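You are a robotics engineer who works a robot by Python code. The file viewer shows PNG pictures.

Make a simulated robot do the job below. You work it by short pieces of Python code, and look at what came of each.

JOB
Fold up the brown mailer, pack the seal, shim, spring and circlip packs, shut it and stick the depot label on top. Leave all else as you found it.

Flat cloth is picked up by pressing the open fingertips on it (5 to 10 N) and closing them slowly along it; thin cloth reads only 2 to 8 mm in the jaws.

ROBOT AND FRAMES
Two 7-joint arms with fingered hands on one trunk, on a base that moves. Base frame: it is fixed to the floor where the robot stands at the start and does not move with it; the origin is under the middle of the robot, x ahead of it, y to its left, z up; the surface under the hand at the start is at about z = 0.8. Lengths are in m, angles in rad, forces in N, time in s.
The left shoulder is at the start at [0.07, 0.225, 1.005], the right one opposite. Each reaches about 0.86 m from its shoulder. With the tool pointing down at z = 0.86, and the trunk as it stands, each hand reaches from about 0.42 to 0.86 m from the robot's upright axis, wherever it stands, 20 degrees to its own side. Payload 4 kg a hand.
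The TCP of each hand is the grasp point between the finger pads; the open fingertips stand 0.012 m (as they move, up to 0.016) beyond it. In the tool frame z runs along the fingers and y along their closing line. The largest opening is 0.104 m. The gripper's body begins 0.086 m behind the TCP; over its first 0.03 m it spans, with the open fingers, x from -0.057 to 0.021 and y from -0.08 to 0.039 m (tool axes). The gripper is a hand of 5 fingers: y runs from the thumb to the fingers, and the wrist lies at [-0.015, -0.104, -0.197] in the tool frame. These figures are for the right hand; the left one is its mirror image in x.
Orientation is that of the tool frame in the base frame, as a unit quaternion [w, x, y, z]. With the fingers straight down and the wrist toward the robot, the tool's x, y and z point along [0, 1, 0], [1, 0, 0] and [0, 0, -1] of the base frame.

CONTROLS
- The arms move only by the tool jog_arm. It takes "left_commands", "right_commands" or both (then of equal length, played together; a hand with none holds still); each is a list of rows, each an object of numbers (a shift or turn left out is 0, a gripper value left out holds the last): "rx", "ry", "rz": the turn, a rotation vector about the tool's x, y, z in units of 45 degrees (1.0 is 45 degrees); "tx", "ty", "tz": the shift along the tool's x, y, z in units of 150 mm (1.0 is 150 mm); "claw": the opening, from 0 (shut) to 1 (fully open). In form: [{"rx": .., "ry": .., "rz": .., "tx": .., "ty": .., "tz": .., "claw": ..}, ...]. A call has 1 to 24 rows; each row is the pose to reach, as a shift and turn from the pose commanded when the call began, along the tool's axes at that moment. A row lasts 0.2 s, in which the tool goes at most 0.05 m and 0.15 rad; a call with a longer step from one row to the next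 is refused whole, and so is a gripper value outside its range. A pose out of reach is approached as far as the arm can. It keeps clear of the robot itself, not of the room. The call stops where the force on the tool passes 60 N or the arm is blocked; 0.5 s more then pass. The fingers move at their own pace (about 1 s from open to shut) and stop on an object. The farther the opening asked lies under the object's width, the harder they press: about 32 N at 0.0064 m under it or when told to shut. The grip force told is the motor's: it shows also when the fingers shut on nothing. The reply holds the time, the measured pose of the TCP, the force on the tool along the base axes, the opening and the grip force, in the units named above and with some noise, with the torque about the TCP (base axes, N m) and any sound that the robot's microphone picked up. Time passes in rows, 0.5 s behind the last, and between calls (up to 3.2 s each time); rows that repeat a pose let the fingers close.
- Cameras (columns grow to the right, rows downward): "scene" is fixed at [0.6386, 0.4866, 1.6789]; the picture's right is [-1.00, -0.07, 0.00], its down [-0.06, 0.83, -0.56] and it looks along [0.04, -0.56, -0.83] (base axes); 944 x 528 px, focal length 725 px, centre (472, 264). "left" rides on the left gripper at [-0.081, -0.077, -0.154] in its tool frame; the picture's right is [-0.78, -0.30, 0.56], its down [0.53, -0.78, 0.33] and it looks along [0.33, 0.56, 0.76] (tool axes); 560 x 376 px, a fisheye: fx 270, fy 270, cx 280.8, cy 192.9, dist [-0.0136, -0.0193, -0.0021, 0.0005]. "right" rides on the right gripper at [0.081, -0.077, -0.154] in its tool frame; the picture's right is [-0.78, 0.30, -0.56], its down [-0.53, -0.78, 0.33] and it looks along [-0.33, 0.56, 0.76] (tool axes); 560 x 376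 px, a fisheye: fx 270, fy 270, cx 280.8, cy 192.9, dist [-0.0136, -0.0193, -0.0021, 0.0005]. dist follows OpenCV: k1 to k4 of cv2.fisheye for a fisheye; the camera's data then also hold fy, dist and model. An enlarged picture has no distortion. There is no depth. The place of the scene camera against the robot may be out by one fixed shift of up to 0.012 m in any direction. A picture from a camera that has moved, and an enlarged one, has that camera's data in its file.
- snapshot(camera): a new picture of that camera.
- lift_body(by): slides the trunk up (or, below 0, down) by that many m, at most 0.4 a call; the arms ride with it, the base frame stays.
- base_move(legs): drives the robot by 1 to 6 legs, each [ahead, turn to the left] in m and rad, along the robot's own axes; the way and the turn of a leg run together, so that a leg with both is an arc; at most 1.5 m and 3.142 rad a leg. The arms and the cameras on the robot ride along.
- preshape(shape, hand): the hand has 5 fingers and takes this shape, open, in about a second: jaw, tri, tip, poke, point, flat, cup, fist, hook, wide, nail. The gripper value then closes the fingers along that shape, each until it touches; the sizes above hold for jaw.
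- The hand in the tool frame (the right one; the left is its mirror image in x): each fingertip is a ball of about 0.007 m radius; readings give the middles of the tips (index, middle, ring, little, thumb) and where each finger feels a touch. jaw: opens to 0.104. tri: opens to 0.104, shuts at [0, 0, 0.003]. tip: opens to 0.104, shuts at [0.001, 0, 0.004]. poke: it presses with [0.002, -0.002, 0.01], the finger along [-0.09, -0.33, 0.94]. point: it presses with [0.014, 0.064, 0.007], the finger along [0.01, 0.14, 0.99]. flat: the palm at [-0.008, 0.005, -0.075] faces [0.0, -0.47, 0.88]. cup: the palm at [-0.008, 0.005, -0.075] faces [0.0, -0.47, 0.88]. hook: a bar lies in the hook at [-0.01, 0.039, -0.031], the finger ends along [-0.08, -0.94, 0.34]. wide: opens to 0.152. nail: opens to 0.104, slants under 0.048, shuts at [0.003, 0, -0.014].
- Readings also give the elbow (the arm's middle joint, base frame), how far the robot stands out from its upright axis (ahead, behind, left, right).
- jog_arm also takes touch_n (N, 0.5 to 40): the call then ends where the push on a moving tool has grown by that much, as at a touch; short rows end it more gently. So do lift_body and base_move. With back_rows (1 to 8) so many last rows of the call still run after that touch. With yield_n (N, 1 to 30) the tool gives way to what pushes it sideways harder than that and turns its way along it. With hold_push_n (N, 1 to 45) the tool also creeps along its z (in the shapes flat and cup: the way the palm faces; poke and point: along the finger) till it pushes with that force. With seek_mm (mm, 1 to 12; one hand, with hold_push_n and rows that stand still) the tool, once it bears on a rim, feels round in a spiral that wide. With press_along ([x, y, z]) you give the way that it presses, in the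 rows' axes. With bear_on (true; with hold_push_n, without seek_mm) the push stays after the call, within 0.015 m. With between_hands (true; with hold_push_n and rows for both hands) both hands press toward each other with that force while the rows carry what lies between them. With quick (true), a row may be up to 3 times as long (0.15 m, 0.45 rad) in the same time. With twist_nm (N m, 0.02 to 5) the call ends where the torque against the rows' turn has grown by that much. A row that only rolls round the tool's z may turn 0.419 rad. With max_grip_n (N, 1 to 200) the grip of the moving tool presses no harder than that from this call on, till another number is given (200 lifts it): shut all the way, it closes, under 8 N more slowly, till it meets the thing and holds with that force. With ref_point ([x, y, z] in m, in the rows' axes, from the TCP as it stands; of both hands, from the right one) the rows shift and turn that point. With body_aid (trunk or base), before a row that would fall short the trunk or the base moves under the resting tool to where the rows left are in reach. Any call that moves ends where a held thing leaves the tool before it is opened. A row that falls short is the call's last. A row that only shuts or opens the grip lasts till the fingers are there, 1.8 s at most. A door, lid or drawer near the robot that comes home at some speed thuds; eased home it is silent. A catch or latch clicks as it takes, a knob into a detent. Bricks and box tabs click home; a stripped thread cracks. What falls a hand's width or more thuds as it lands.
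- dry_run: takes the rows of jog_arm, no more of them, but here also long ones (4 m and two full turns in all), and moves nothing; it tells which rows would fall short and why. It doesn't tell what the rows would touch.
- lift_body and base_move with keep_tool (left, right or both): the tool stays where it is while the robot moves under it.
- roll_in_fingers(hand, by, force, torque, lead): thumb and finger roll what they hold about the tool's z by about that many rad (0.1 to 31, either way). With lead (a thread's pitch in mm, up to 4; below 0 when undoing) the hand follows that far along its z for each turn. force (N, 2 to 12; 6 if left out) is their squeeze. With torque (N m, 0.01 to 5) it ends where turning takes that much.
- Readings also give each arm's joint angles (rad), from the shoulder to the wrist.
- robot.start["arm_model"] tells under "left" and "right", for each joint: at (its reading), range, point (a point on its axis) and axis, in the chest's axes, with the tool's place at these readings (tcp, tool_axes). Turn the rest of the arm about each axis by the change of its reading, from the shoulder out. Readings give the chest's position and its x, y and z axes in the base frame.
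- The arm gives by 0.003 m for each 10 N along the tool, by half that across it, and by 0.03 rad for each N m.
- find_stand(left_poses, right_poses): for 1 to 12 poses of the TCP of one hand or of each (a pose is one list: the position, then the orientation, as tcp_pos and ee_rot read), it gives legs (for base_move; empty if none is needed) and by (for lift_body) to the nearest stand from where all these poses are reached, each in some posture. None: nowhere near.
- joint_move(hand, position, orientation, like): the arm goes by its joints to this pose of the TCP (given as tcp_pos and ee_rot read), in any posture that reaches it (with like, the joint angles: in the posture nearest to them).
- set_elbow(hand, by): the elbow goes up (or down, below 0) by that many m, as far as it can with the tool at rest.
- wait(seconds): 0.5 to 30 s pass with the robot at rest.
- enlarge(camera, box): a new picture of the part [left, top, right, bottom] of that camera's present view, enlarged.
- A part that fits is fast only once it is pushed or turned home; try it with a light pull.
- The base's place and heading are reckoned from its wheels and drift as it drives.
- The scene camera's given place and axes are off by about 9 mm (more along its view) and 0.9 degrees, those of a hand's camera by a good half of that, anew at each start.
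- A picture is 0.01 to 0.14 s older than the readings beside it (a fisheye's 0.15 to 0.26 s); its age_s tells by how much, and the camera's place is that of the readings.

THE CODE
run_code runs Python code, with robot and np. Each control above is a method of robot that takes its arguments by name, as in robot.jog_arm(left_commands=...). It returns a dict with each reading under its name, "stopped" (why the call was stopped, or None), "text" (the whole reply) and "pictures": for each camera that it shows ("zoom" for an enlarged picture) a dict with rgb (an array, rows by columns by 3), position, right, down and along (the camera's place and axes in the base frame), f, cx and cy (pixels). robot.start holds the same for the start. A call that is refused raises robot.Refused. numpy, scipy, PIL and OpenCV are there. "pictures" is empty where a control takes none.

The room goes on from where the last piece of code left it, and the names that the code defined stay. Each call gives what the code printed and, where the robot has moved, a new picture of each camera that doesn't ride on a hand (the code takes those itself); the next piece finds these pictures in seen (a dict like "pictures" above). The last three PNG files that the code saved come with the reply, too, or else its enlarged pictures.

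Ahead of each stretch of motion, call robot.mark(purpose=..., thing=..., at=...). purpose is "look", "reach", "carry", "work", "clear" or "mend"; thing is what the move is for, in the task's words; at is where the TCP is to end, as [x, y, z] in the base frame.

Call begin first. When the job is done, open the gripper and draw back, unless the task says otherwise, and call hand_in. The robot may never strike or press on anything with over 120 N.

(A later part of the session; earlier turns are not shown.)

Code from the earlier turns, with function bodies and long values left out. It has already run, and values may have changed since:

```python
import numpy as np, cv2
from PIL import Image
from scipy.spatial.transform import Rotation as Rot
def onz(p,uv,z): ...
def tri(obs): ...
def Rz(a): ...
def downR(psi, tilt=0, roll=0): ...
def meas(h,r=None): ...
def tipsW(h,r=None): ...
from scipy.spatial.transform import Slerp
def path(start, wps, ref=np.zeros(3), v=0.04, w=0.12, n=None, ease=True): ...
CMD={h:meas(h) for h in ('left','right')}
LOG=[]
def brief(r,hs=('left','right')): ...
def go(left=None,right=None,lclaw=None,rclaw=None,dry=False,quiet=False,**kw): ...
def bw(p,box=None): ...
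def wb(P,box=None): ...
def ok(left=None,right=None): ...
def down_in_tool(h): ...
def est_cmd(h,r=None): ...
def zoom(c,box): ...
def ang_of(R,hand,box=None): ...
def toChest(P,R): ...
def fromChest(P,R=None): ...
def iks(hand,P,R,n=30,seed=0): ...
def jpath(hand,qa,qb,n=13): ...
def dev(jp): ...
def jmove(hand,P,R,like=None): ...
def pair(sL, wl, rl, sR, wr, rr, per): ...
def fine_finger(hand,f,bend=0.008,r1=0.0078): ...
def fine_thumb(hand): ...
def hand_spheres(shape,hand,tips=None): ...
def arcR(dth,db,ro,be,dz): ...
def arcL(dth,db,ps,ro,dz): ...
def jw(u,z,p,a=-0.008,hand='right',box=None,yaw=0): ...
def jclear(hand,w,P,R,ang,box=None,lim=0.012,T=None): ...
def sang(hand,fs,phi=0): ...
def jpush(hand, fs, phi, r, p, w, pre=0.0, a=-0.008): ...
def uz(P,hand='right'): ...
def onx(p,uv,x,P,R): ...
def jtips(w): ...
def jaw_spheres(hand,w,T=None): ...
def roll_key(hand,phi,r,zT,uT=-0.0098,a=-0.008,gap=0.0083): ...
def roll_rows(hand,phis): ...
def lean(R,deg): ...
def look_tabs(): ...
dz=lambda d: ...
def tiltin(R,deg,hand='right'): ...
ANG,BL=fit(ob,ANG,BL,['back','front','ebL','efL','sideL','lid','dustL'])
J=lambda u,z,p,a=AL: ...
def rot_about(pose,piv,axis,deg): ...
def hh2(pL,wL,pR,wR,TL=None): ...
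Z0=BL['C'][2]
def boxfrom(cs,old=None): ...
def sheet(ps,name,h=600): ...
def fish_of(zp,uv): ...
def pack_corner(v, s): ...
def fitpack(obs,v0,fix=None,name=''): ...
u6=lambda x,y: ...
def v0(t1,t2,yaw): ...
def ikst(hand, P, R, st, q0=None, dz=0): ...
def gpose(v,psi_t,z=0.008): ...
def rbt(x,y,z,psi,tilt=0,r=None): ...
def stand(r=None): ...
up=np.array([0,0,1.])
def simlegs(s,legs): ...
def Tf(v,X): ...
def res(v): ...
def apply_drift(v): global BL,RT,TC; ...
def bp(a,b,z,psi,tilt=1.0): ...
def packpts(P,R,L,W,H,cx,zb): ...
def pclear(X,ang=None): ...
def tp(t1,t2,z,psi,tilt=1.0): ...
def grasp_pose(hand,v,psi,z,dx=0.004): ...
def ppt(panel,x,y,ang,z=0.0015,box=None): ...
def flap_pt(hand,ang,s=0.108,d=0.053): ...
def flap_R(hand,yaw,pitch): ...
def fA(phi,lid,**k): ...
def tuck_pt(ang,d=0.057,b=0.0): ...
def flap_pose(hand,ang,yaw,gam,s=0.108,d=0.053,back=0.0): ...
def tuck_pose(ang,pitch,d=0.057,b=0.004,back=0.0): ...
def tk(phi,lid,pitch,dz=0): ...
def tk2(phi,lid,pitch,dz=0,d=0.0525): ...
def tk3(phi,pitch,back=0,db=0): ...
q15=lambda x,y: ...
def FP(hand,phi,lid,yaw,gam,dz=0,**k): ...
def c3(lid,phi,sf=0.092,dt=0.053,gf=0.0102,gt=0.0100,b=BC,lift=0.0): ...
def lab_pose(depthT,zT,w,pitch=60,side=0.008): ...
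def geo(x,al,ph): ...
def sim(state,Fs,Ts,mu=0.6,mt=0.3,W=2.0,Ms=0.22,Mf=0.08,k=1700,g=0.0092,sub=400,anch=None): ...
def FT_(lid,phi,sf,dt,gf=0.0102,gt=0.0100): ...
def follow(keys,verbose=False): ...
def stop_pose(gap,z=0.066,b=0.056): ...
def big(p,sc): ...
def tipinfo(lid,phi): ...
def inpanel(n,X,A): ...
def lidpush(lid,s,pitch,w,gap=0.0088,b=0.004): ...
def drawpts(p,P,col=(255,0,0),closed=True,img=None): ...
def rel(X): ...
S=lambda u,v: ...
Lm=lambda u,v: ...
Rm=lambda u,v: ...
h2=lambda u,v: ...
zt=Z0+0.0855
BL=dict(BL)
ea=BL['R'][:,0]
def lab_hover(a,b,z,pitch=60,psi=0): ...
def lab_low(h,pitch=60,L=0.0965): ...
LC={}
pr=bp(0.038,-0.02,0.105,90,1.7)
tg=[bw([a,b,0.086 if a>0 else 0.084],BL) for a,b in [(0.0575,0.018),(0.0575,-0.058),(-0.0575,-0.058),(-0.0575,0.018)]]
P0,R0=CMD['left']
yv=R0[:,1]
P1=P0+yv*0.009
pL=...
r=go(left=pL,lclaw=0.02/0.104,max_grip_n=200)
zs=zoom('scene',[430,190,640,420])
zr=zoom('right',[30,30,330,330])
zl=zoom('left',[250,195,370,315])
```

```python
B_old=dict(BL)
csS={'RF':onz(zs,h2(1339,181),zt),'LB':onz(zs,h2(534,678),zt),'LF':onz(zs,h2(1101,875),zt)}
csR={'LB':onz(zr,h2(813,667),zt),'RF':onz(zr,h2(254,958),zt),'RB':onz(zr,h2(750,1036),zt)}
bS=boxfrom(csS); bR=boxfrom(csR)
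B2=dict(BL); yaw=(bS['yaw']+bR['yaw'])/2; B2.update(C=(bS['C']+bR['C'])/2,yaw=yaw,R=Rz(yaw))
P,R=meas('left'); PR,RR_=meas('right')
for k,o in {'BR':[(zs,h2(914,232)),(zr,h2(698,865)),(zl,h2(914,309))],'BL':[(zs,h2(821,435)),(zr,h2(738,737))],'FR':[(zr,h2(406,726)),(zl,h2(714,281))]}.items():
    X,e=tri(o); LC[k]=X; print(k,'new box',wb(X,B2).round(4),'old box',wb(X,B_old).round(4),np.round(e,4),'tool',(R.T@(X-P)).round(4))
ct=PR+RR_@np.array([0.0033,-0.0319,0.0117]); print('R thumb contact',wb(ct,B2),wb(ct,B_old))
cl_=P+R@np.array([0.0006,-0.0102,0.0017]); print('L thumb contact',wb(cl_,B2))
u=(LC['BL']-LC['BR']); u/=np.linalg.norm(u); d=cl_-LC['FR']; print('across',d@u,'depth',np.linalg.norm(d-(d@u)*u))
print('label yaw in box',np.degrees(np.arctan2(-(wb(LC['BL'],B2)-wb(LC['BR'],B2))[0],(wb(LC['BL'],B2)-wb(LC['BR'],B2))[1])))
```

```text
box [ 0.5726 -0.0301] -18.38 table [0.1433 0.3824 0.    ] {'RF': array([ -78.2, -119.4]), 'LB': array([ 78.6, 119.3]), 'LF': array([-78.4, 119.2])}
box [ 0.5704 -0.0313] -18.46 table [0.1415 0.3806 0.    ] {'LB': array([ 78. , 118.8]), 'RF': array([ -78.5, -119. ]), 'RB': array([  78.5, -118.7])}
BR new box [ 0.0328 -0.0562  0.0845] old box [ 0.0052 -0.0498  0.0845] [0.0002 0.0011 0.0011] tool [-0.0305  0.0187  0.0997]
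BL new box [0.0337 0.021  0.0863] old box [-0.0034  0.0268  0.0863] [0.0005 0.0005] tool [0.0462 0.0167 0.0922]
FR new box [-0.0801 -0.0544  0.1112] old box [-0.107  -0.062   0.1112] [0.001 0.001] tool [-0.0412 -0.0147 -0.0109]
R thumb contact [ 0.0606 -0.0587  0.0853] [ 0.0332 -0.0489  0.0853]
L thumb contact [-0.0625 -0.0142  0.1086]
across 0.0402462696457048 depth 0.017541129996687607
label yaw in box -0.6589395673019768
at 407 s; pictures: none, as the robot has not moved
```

```python
BL=B2; ea=BL['R'][:,0]; eb=BL['R'][:,1]; print(BL)
Pc,Rc=CMD['left']; Pm,Rm_=meas('left'); eoff=Pm-Pc
thc=Pm+Rm_@np.array([0,-0.018,0.003]); print('thumb centre',wb(thc,BL))
Rn=BL['R']@downR(-1.2,60)     # hand reads 0.7 deg more than commanded
T0=np.array([0,-0.0075,0.003])
Pn=thc-Rn@T0; print('tcp after pinch',wb(Pn,BL))
Rh=Slerp([0,1],Rot.from_matrix([Rc,Rn]))(0.6).as_matrix()
rowsP=[(thc-Rh@np.array([0,-0.018,0.003])-eoff,Rh),(thc-Rn@np.array([0,-0.015,0.003])-eoff,Rn),(thc-Rn@np.array([0,-0.0115,0.003])-eoff,Rn),(Pn-eoff,Rn),(Pn-eoff,Rn),(Pn-eoff,Rn)]
clP=[0.02/0.104,0,0,0,0,0]
b0=wb(Pn,BL)[1]; Lc_=np.hypot(0.0332-wb(Pn,BL)[0],wb(Pn,BL)[2]-0.0855); print('chord',Lc_)
arc=[(bw([0.0332-np.sqrt(Lc_**2-h*h),b0,0.0855+h],BL)-eoff,Rn) for h in (0.030,0.040,0.050,0.059,0.067,0.072)]
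arc+=[(arc[-1][0]+up*0.007+ea*0.001,Rn),(arc[-1][0]+up*0.013+ea*0.002,Rn)]
for p in rowsP+arc: print(wb(p[0]+eoff,BL).round(4),jclear('left',0.0,p[0]+eoff,p[1],ANG),hh2(p,0.0,CMD['right'],0.04))
print(ok(left=rowsP+arc))
```

```text
{'C': array([ 0.5715, -0.0307,  0.7993]), 'R': array([[ 0.9488,  0.316 ,  0.    ],
       [-0.316 ,  0.9488, -0.    ],
       [-0.    ,  0.    ,  1.    ]]), 'yaw': np.float64(-18.4202749907252)}
thumb centre [-0.0653 -0.0145  0.1012]
tcp after pinch [-0.0642 -0.0146  0.1092]
chord 0.10021890641575937
[-0.0589 -0.0149  0.1183] {} middle-index 105
[-0.0604 -0.0147  0.1157] {} middle-index 107
[-0.0622 -0.0146  0.1127] {} middle-index 109
[-0.0642 -0.0146  0.1092] {'front': 'thumb 9', 'lid': 'thumb 9', 'tuck': 'thumb 10'} middle-index 111
[-0.0642 -0.0146  0.1092] {'front': 'thumb 9', 'lid': 'thumb 9', 'tuck': 'thumb 10'} middle-index 111
[-0.0642 -0.0146  0.1092] {'front': 'thumb 9', 'lid': 'thumb 9', 'tuck': 'thumb 10'} middle-index 111
[-0.0624 -0.0146  0.1155] {} middle-index 109
[-0.0587 -0.0146  0.1255] {} middle-index 105
[-0.0537 -0.0146  0.1355] {} middle-index 98
[-0.0478 -0.0146  0.1445] {} middle-index 92
[-0.0413 -0.0146  0.1525] {} middle-index 84
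[-0.0365 -0.0146  0.1575] {} middle-index 79
[-0.0355 -0.0146  0.1645] {} index-palm 77
[-0.0345 -0.0146  0.1705] {} index-palm 75
True
at 407 s; pictures: scene
```

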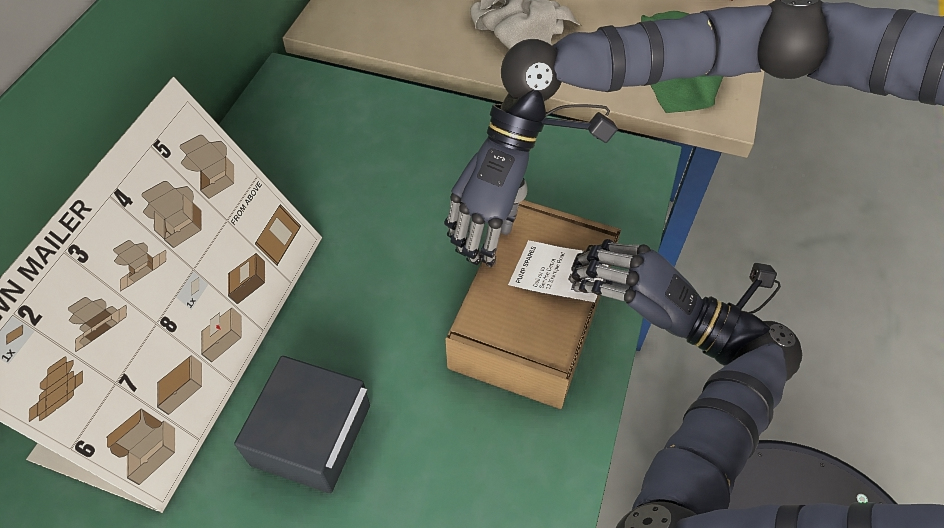

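```python
robot.mark(purpose='mend',thing='depot label',at=[float(x) for x in arc[-1][0]])
r=go(left=rowsP[:5],lclaw=clP[:5],max_grip_n=6)
if r['stopped'] is None and r['left_grip_width']<0.004:
    r=go(left=arc,touch_n=4); brief(r,('right',))
print(wb(meas('left')[0],BL))
zs=zoom('scene',[430,190,640,420]); zr=zoom('right',[110,70,340,300]); zl=zoom('left',[220,160,420,350])
for p,n in ((zs,'a.png'),(zr,'b.png'),(zl,'c.png')):
    Image.fromarray(cv2.resize(np.asarray(p['rgb']).astype(np.uint8),None,fx=2,fy=2,interpolation=cv2.INTER_CUBIC)).save(n)
```

```text
t 408.3 stopped: None
  left tcp [ 0.5063 -0.0247  0.9091] F [0.0, -1.2, 0.5] T [-0.03, -0.01, -0.01] w 0.0061 gf 6.7 err [ 1.9 -3.1  3.6] rot [-0.2  0.1  0.7] q [ 0.84  0.25 -1.8   1.83 -0.89 -1.8   1.7 ]
  > left_touch: [-, -, -, -, [0.0003, -0.0104, 0.0014]]
  > right_still pressing with: 8
  > right_touch: [-, -, -, -, [0.0024, -0.0325, 0.012]]
  > left joints allow a turn about the tool's z of: [2.793, -1.222]
[-0.0638 -0.0149  0.1098]
at 409 s; pictures: scene, a.png, b.png, c.png
```

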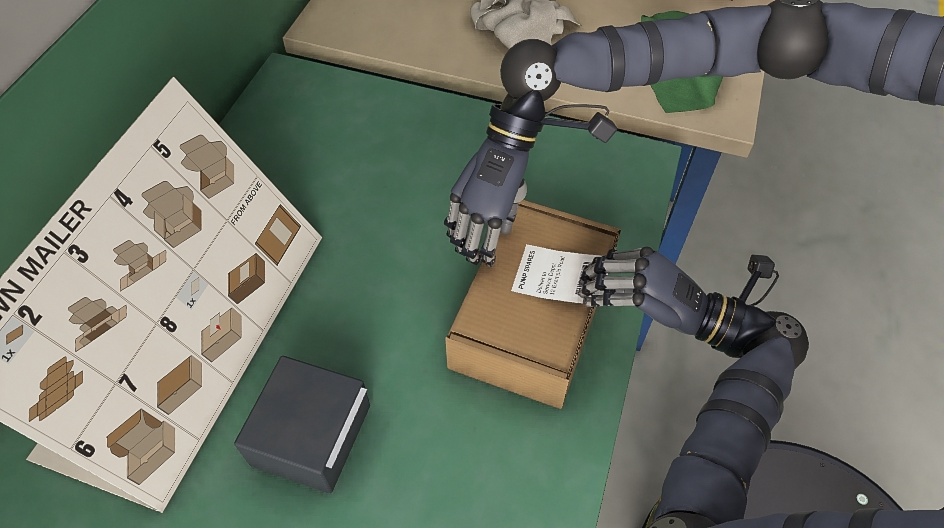

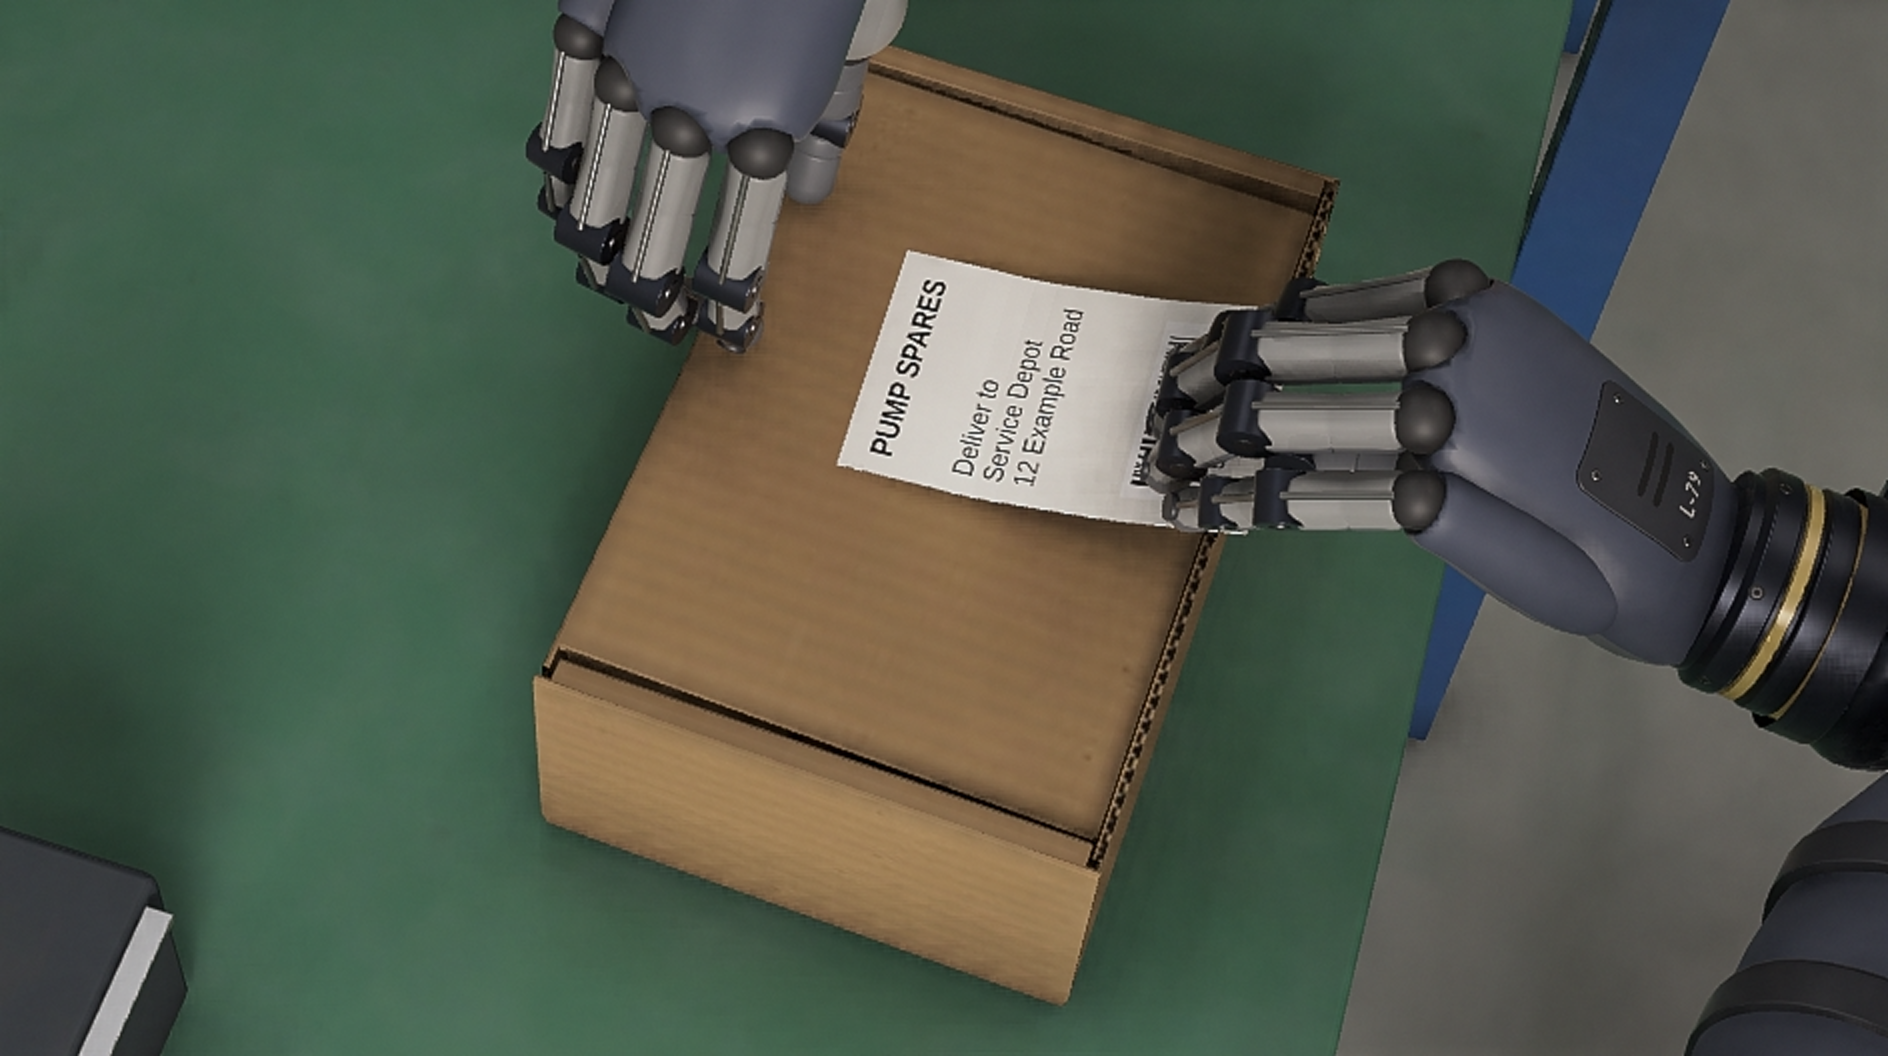

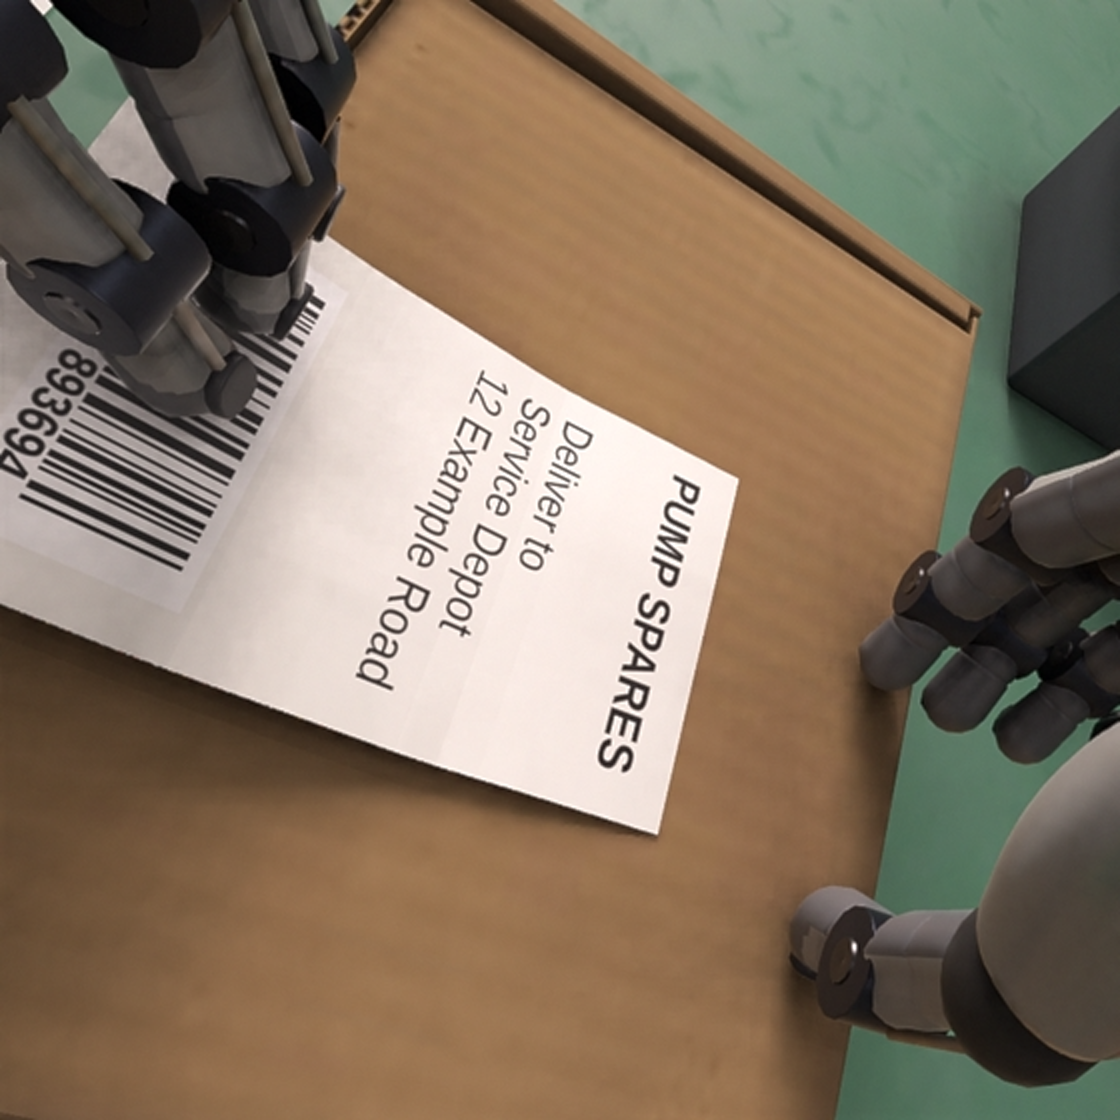

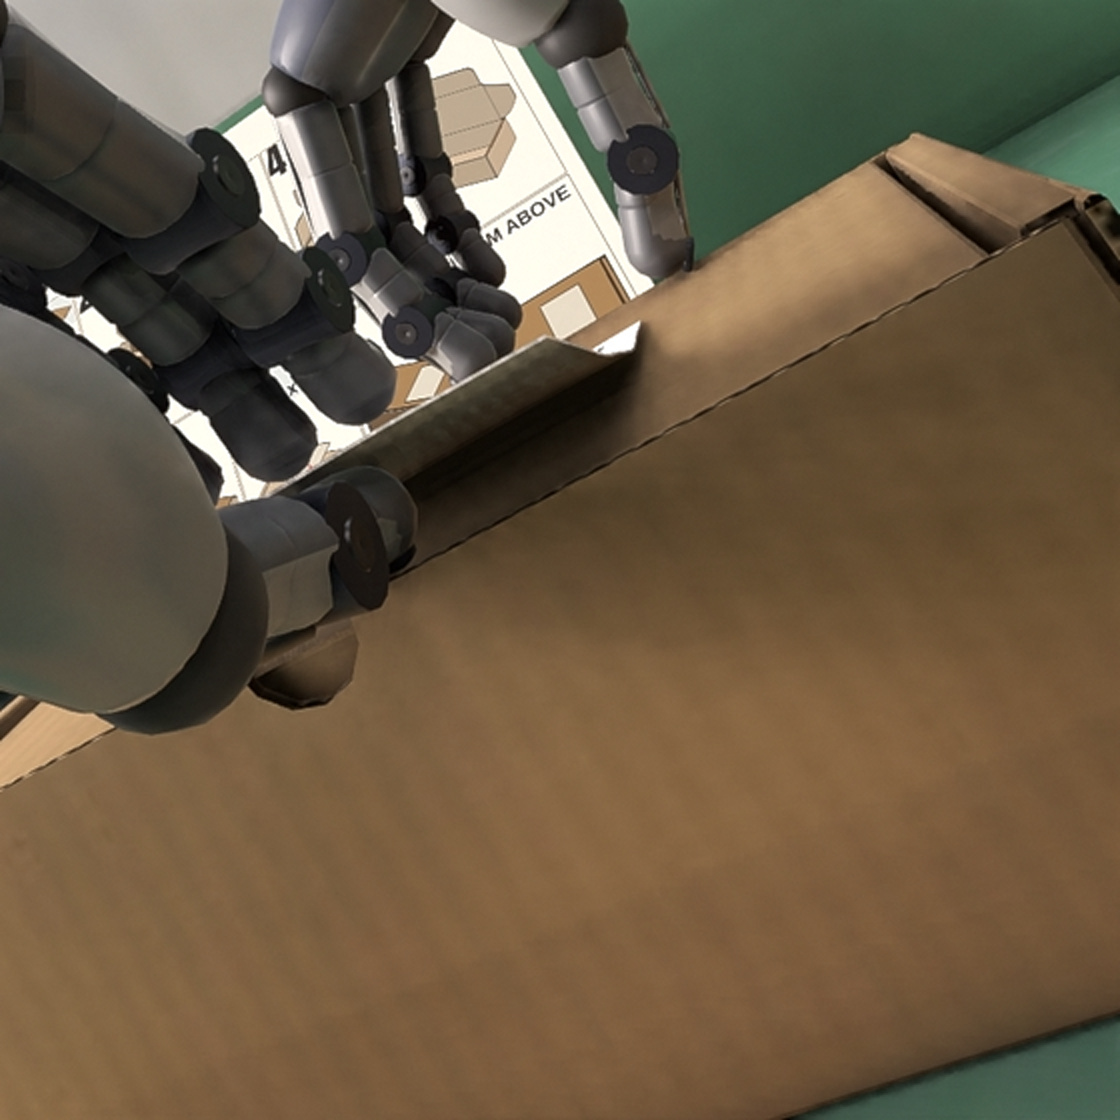

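```python
print(LOG[-1]['left_fingertips'])
s=robot.snapshot(camera='left'); print(s['text'])
```

```text
[[-0.0061, 0.0038, 0.0023], [0.0107, 0.0032, 0.0042], [0.0288, 0.0034, 0.0004], [0.0423, 0.0067, -0.0118], [0.0002, -0.0171, 0.0027]]
taken
at 409 s; pictures: none, as the robot has not moved
```

```python
P,R=meas('left')
for k,o in {'BR':[(zs,h2(908,251)),(zr,h2(660,834)),(zl,h2(642,320))],'BL':[(zs,h2(837,464)),(zr,h2(739,478))]}.items():
    X,e=tri(o); LC[k]=X; print(k,wb(X,BL).round(4),np.round(e,4),'scene',wb(onz(o[0][0],o[0][1],Z0+0.0855),BL).round(4),'R',wb(onz(o[1][0],o[1][1],Z0+0.0855),BL).round(4))
d=wb(LC['BL'],BL)-wb(LC['BR'],BL); lyaw=np.degrees(np.arctan2(-d[0],d[1])); mid=(wb(LC['BL'],BL)+wb(LC['BR'],BL))/2
thc=P+R@np.array([0.0002,-0.0175,0.003]); C_=wb(thc,BL)
print('yaw',lyaw,'far mid',mid,'thumb centre',C_,'line yaw',np.degrees(np.arctan2(mid[1]-(C_[1]-0.002),mid[0]-C_[0])))
print(boxfrom({'RF':onz(zs,h2(1339,181),zt),'LB':onz(zs,h2(534,678),zt),'LF':onz(zs,h2(1101,875),zt)})['yaw'], wb(onz(zr,h2(982,311),zt),BL))
```

```text
BR [ 0.0324 -0.0489  0.0844] [0.0003 0.0012 0.0014] scene [ 0.0323 -0.0484  0.0855] R [ 0.0319 -0.0505  0.0855]
BL [0.027  0.0268 0.084 ] [0.0002 0.0002] scene [0.027  0.0277 0.0855] R [0.0262 0.0256 0.0855]
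yaw 4.0682807395981975 far mid [ 0.0297 -0.011   0.0842] thumb centre [-0.0699 -0.0147  0.0931] line yaw 3.2719407674632315
box [ 0.5726 -0.0301] -18.38 table [0.1433 0.3824 0.    ] {'RF': array([ -78.2, -119.4]), 'LB': array([ 78.6, 119.3]), 'LF': array([-78.4, 119.2])}
-18.383895279859416 [0.0783 0.1184 0.0855]
at 409 s; pictures: none, as the robot has not moved
```

```python
Pc,Rc=CMD['left']; Pm,Rm_=meas('left'); eoff=Pm-Pc
Rn=Rz(-4.2)@Rc; Ct=np.array([-0.0405,-0.0180,0.0975]); C0=C_.copy()
sl=Slerp([0,1],Rot.from_matrix([Rc,Rn]))
pL=[]
for u,uz,ty in [(0.0,0.7,-0.0215),(0.06,1.2,-0.023),(0.25,1.4,-0.023),(0.5,1.4,-0.023),(0.75,1.3,-0.023),(0.93,1.1,-0.023),(1,1,-0.023)]:
    C=C0+(Ct-C0)*np.array([u,u,uz]); Ru=sl(u).as_matrix(); pL.append((bw(C,BL)-Ru@np.array([0,ty,0.003])-eoff,Ru))
hovR=bp(0.034,-0.02,0.111,90,0.3); PR,RR_=CMD['right']
pR=path(CMD['right'],[(PR+up*0.012,RR_),(0.5*(PR+hovR[0])*[1,1,0]+up*(Z0+0.115),Slerp([0,1],Rot.from_matrix([RR_,hovR[1]]))(0.5).as_matrix()),hovR],n=7,v=0.02)
for a,b in zip(pL,pR): print(wb(a[0]+eoff,BL).round(4),wb(b[0],BL).round(4),hh2(a,0.03,b,0.035),jclear('left',0.03,a[0]+eoff,a[1],ANG))
assert ok(left=pL,right=pR)
robot.mark(purpose='mend',thing='depot label',at=[float(x) for x in pL[-1][0]])
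r=go(left=pL,right=pR,lclaw=0.03/0.104,rclaw=[0.04/0.104]*2+[0.033/0.104]*5,max_grip_n=200)
print([wb(x,BL).round(4) for x in tipsW('right')],[wb(x,BL).round(4) for x in tipsW('left')])
tg=[bw([a,b,0.0855 if a>0 else 0.084],BL) for a,b in [(0.0575,0.018),(0.0575,-0.058),(-0.0575,-0.058),(-0.0575,0.018)]]
zs=zoom('scene',[430,190,640,420]); zr=zoom('right',[140,90,380,330]); zl=zoom('left',[220,170,420,360])
for p,n in ((zs,'a.png'),(zr,'b.png'),(zl,'c.png')):
    Image.fromarray(cv2.resize(drawpts(p,tg),None,fx=2,fy=2,interpolation=cv2.INTER_CUBIC)).save(n)
```

```text
[-0.0618 -0.0149  0.1163] [ 0.069  -0.0306  0.0997] middle-index 100 {'front': 'thumb 4', 'lid': 'thumb 4', 'tuck': 'thumb 4'}
[-0.0592 -0.0151  0.1198] [ 0.069  -0.0306  0.1075] middle-index 98 {'front': 'thumb 8', 'lid': 'thumb 7', 'tuck': 'thumb 8'}
[-0.0537 -0.0159  0.1207] [ 0.0636 -0.029   0.1122] middle-index 86 {'front': 'thumb 10', 'lid': 'thumb 8', 'tuck': 'thumb 10'}
[-0.0463 -0.0169  0.1207] [ 0.0536 -0.0259  0.1149] middle-index 69 {'lid': 'thumb 8'}
[-0.039  -0.0179  0.1202] [ 0.0454 -0.0234  0.1146] ring-index 53 {'lid': 'thumb 7'}
[-0.0337 -0.0186  0.1194] [ 0.0373 -0.021   0.1125] ring-index 38 {'lid': 'thumb 6'}
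[-0.0316 -0.0188  0.1189] [ 0.034 -0.02   0.111] ring-index 32 {'lid': 'thumb 6'}
t 411.1 stopped: None
  left tcp [ 0.535  -0.0383  0.9185] F [-0.5, -0.3, 0.4] T [-0.03, 0.02, 0.01] w 0.0293 gf 0.1 err [ 1.3 -2.8  3.9] rot [-0.   0.1  0.7] q [ 0.85  0.3  -1.71  1.83 -0.88 -1.62  1.7 ]
  right tcp [ 0.5982 -0.0604  0.9087] F [0.4, -0.5, 0.3] T [-0.01, -0.01, 0.0] w 0.0324 gf 0.0 err [ 0.8  0.  -1.6] rot [ 0.1  0.3 -0.3] q [ 1.28  0.34 -1.32  1.11  1.79 -1.19 -0.99]
  > left joints allow a turn about the tool's z of: [2.443, -1.571]
  > right joints allow a turn about the tool's z of: [3.491, -0.698]
[array([0.0286, 0.0035, 0.106 ]), array([0.0456, 0.0039, 0.1052]), array([0.0615, 0.0036, 0.109 ]), array([0.0781, 0.0053, 0.1211]), array([ 0.0344, -0.0443,  0.1057])] [array([-0.0177, -0.0255,  0.1362]), array([-0.0167, -0.0087,  0.1355]), array([-0.0173,  0.0071,  0.1388]), array([-0.0274,  0.0233,  0.1467]), array([-0.0403, -0.0187,  0.0964])]
at 411 s; pictures: scene, a.png, b.png, c.png
```

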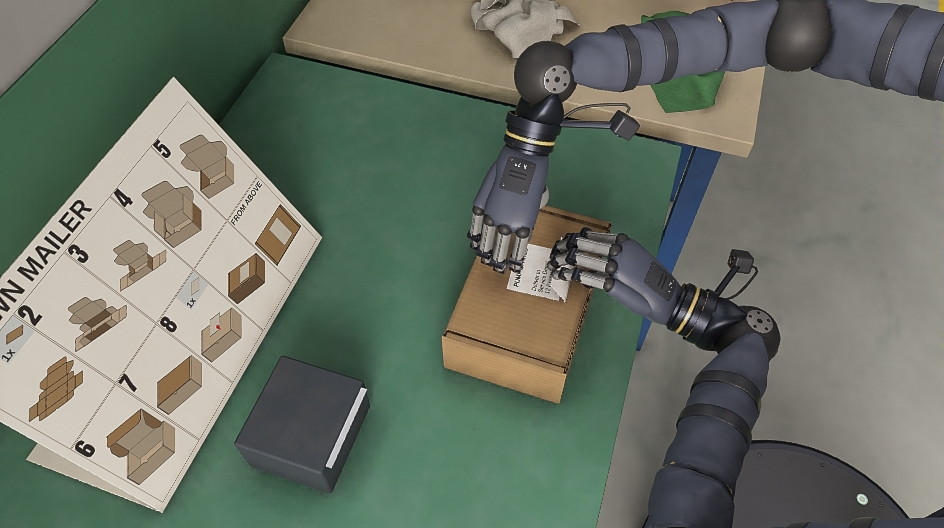

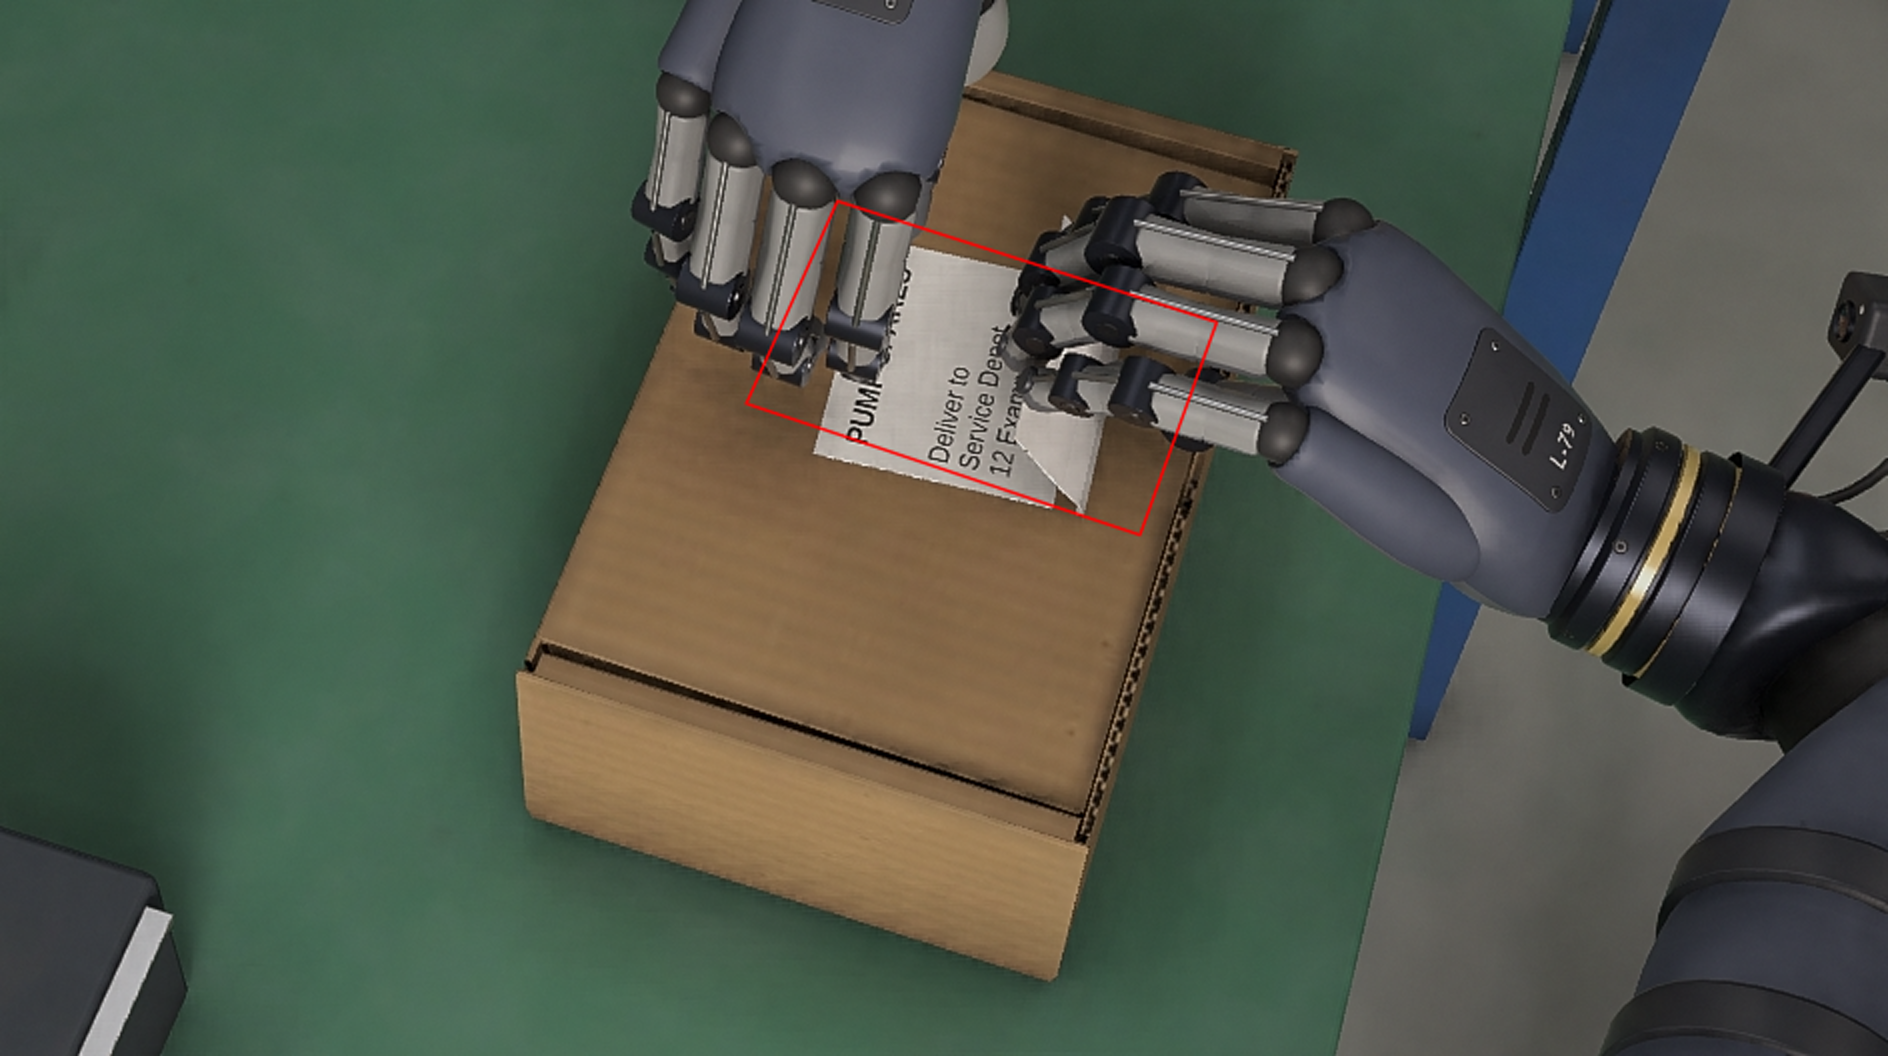

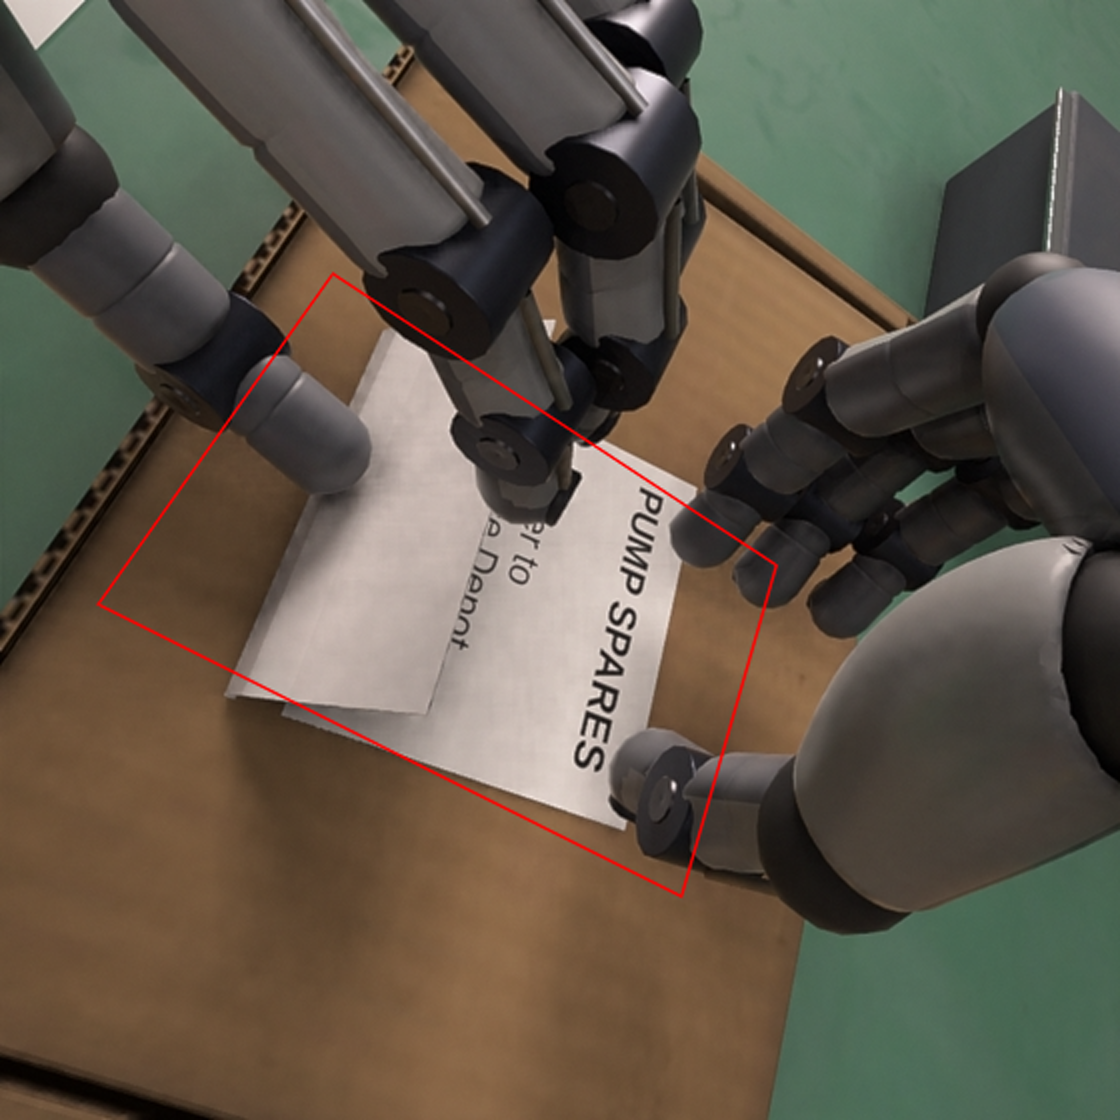

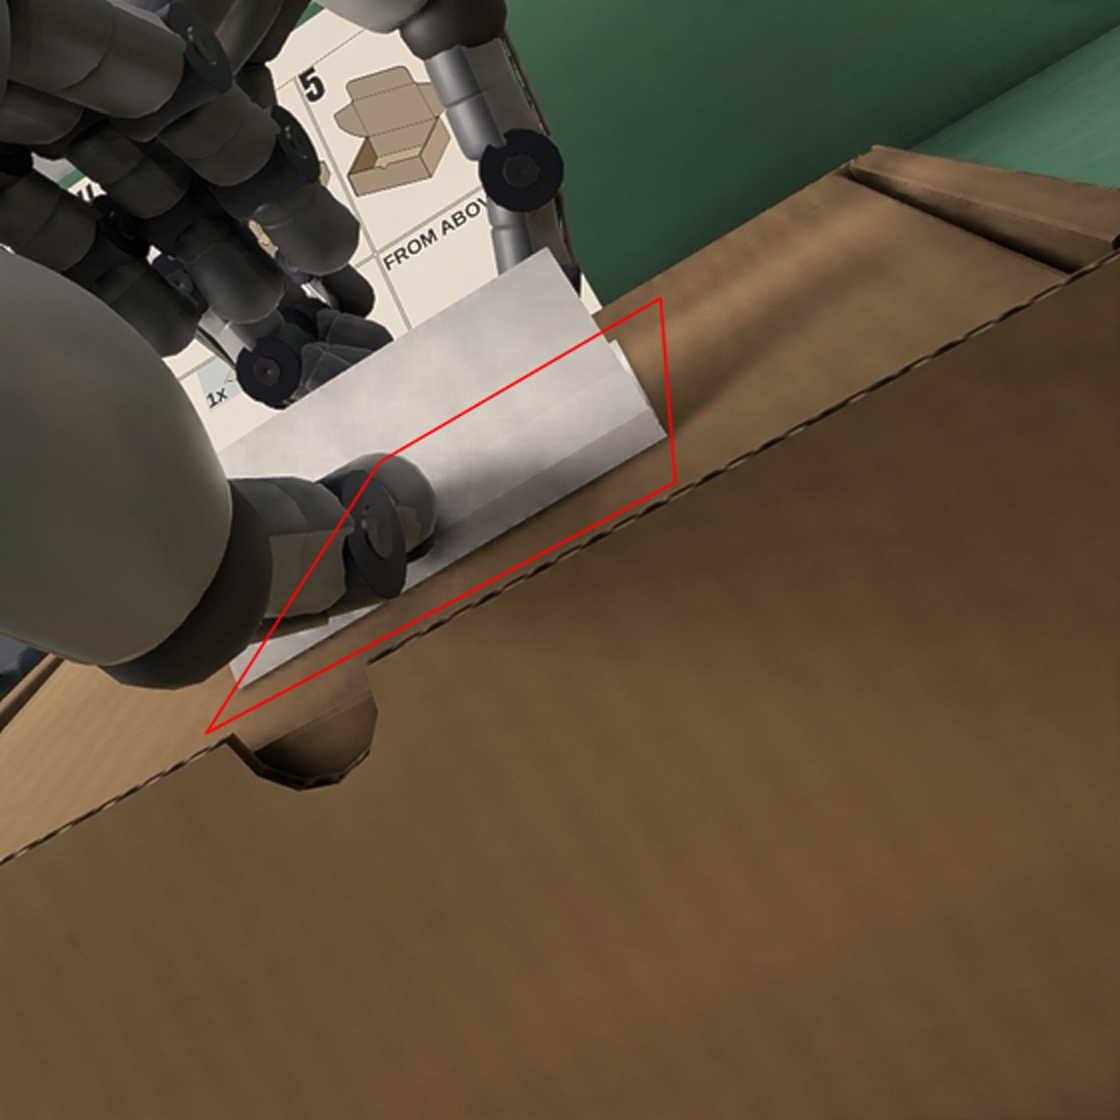

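```python
print(LOG[-1]['text'].split('right_tcp')[0])
B_old=dict(BL)
bS=boxfrom({'RF':onz(zs,h2(1298,150),zt),'LB':onz(zs,h2(517,673),zt),'LF':onz(zs,h2(1088,848),zt)})
BL=dict(bS); BL['C']=bS['C']+np.array([-0.001,-0.0006,0]); ea=BL['R'][:,0]; eb=BL['R'][:,1]
for k,o in {'FR':[(zs,h2(1066,214)),(zr,h2(430,714)),(zl,h2(547,246))],'FL':[(zs,h2(1017,447)),(zr,h2(555,321))],'H1R':[(zr,h2(226,695)),(zl,h2(667,436))],'H1L':[(zs,h2(1083,513)),(zl,h2(241,689))],'BL':[(zs,h2(814,454)),(zr,h2(697,488))],'BR':[(zr,h2(627,829)),(zl,h2(616,339))]}.items():
    X,e=tri(o); LC[k]=X; print(k,wb(X,BL).round(4),np.round(e,4))
print('BR',wb(onz(zr,h2(627,829),Z0+0.085),BL),'BL',wb(onz(zs,h2(814,454),Z0+0.085),BL))
print('L tips',[wb(x,BL).round(4) for x in tipsW('left')]); print('R tips',[wb(x,BL).round(4) for x in tipsW('right')])
z1=zoom('left',[265,215,375,325]); z2=zoom('right',[170,150,280,260]); z3=zoom('scene',[510,240,600,330])
for p,n in ((z1,'a.png'),(z2,'b.png'),(z3,'c.png')):
    Image.fromarray(cv2.resize(np.asarray(p['rgb']).astype(np.uint8),None,fx=1.8,fy=1.8,interpolation=cv2.INTER_CUBIC)).save(n)
```

```text
t: 411.1
left_tcp_pos: [0.535, -0.0383, 0.9185]
left_ee_rot: [0.417, 0.723, 0.478, 0.275]
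left_force: [-0.5, -0.3, 0.4]
left_torque: [-0.03, 0.02, 0.01]
left_grip_width: 0.0293
left_grasp_force: 0.1
left_shape: jaw
left_fingertips: [[-0.0056, 0.0222, 0.0045], [0.0113, 0.0215, 0.0045], [0.027, 0.0234, 0.0012], [0.0423, 0.0245, -0.0126], [-0.0006, -0.0238, 0.0045]]
left_joint angles: [0.848, 0.305, -1.71, 1.826, -0.88, -1.623, 1.7]
left_elbow: [0.4531, 0.3459, 0.9821]

box [ 0.5808 -0.0361] -16.12 table [0.1527 0.3787 0.    ] {'RF': array([ -78.4, -120.1]), 'LB': array([ 78.5, 119.6]), 'LF': array([-78.1, 119.4])}
FR [-0.022  -0.0523  0.1132] [0.0008 0.0019 0.0024]
FL [-0.0288  0.0238  0.1098] [0.0004 0.0004]
H1R [-0.0459 -0.0541  0.0827] [0.0023 0.0023]
H1L [-0.0506  0.0231  0.0834] [0.0013 0.0013]
BL [0.0252 0.0276 0.0827] [0.0007 0.0007]
BR [ 0.0308 -0.0473  0.0848] [0.0021 0.0021]
BR [ 0.0305 -0.0495  0.085 ] BL [0.0255 0.0287 0.085 ]
L tips [array([-0.0283, -0.0213,  0.1362]), array([-0.0266, -0.0045,  0.1355]), array([-0.0266,  0.0113,  0.1388]), array([-0.036 ,  0.0279,  0.1467]), array([-0.0506, -0.0136,  0.0964])]
R tips [array([0.0192, 0.0058, 0.106 ]), array([0.0362, 0.0055, 0.1052]), array([0.052 , 0.0046, 0.109 ]), array([0.0687, 0.0057, 0.1211]), array([ 0.023 , -0.0422,  0.1057])]
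at 411 s; pictures: a.png, b.png, c.png
```

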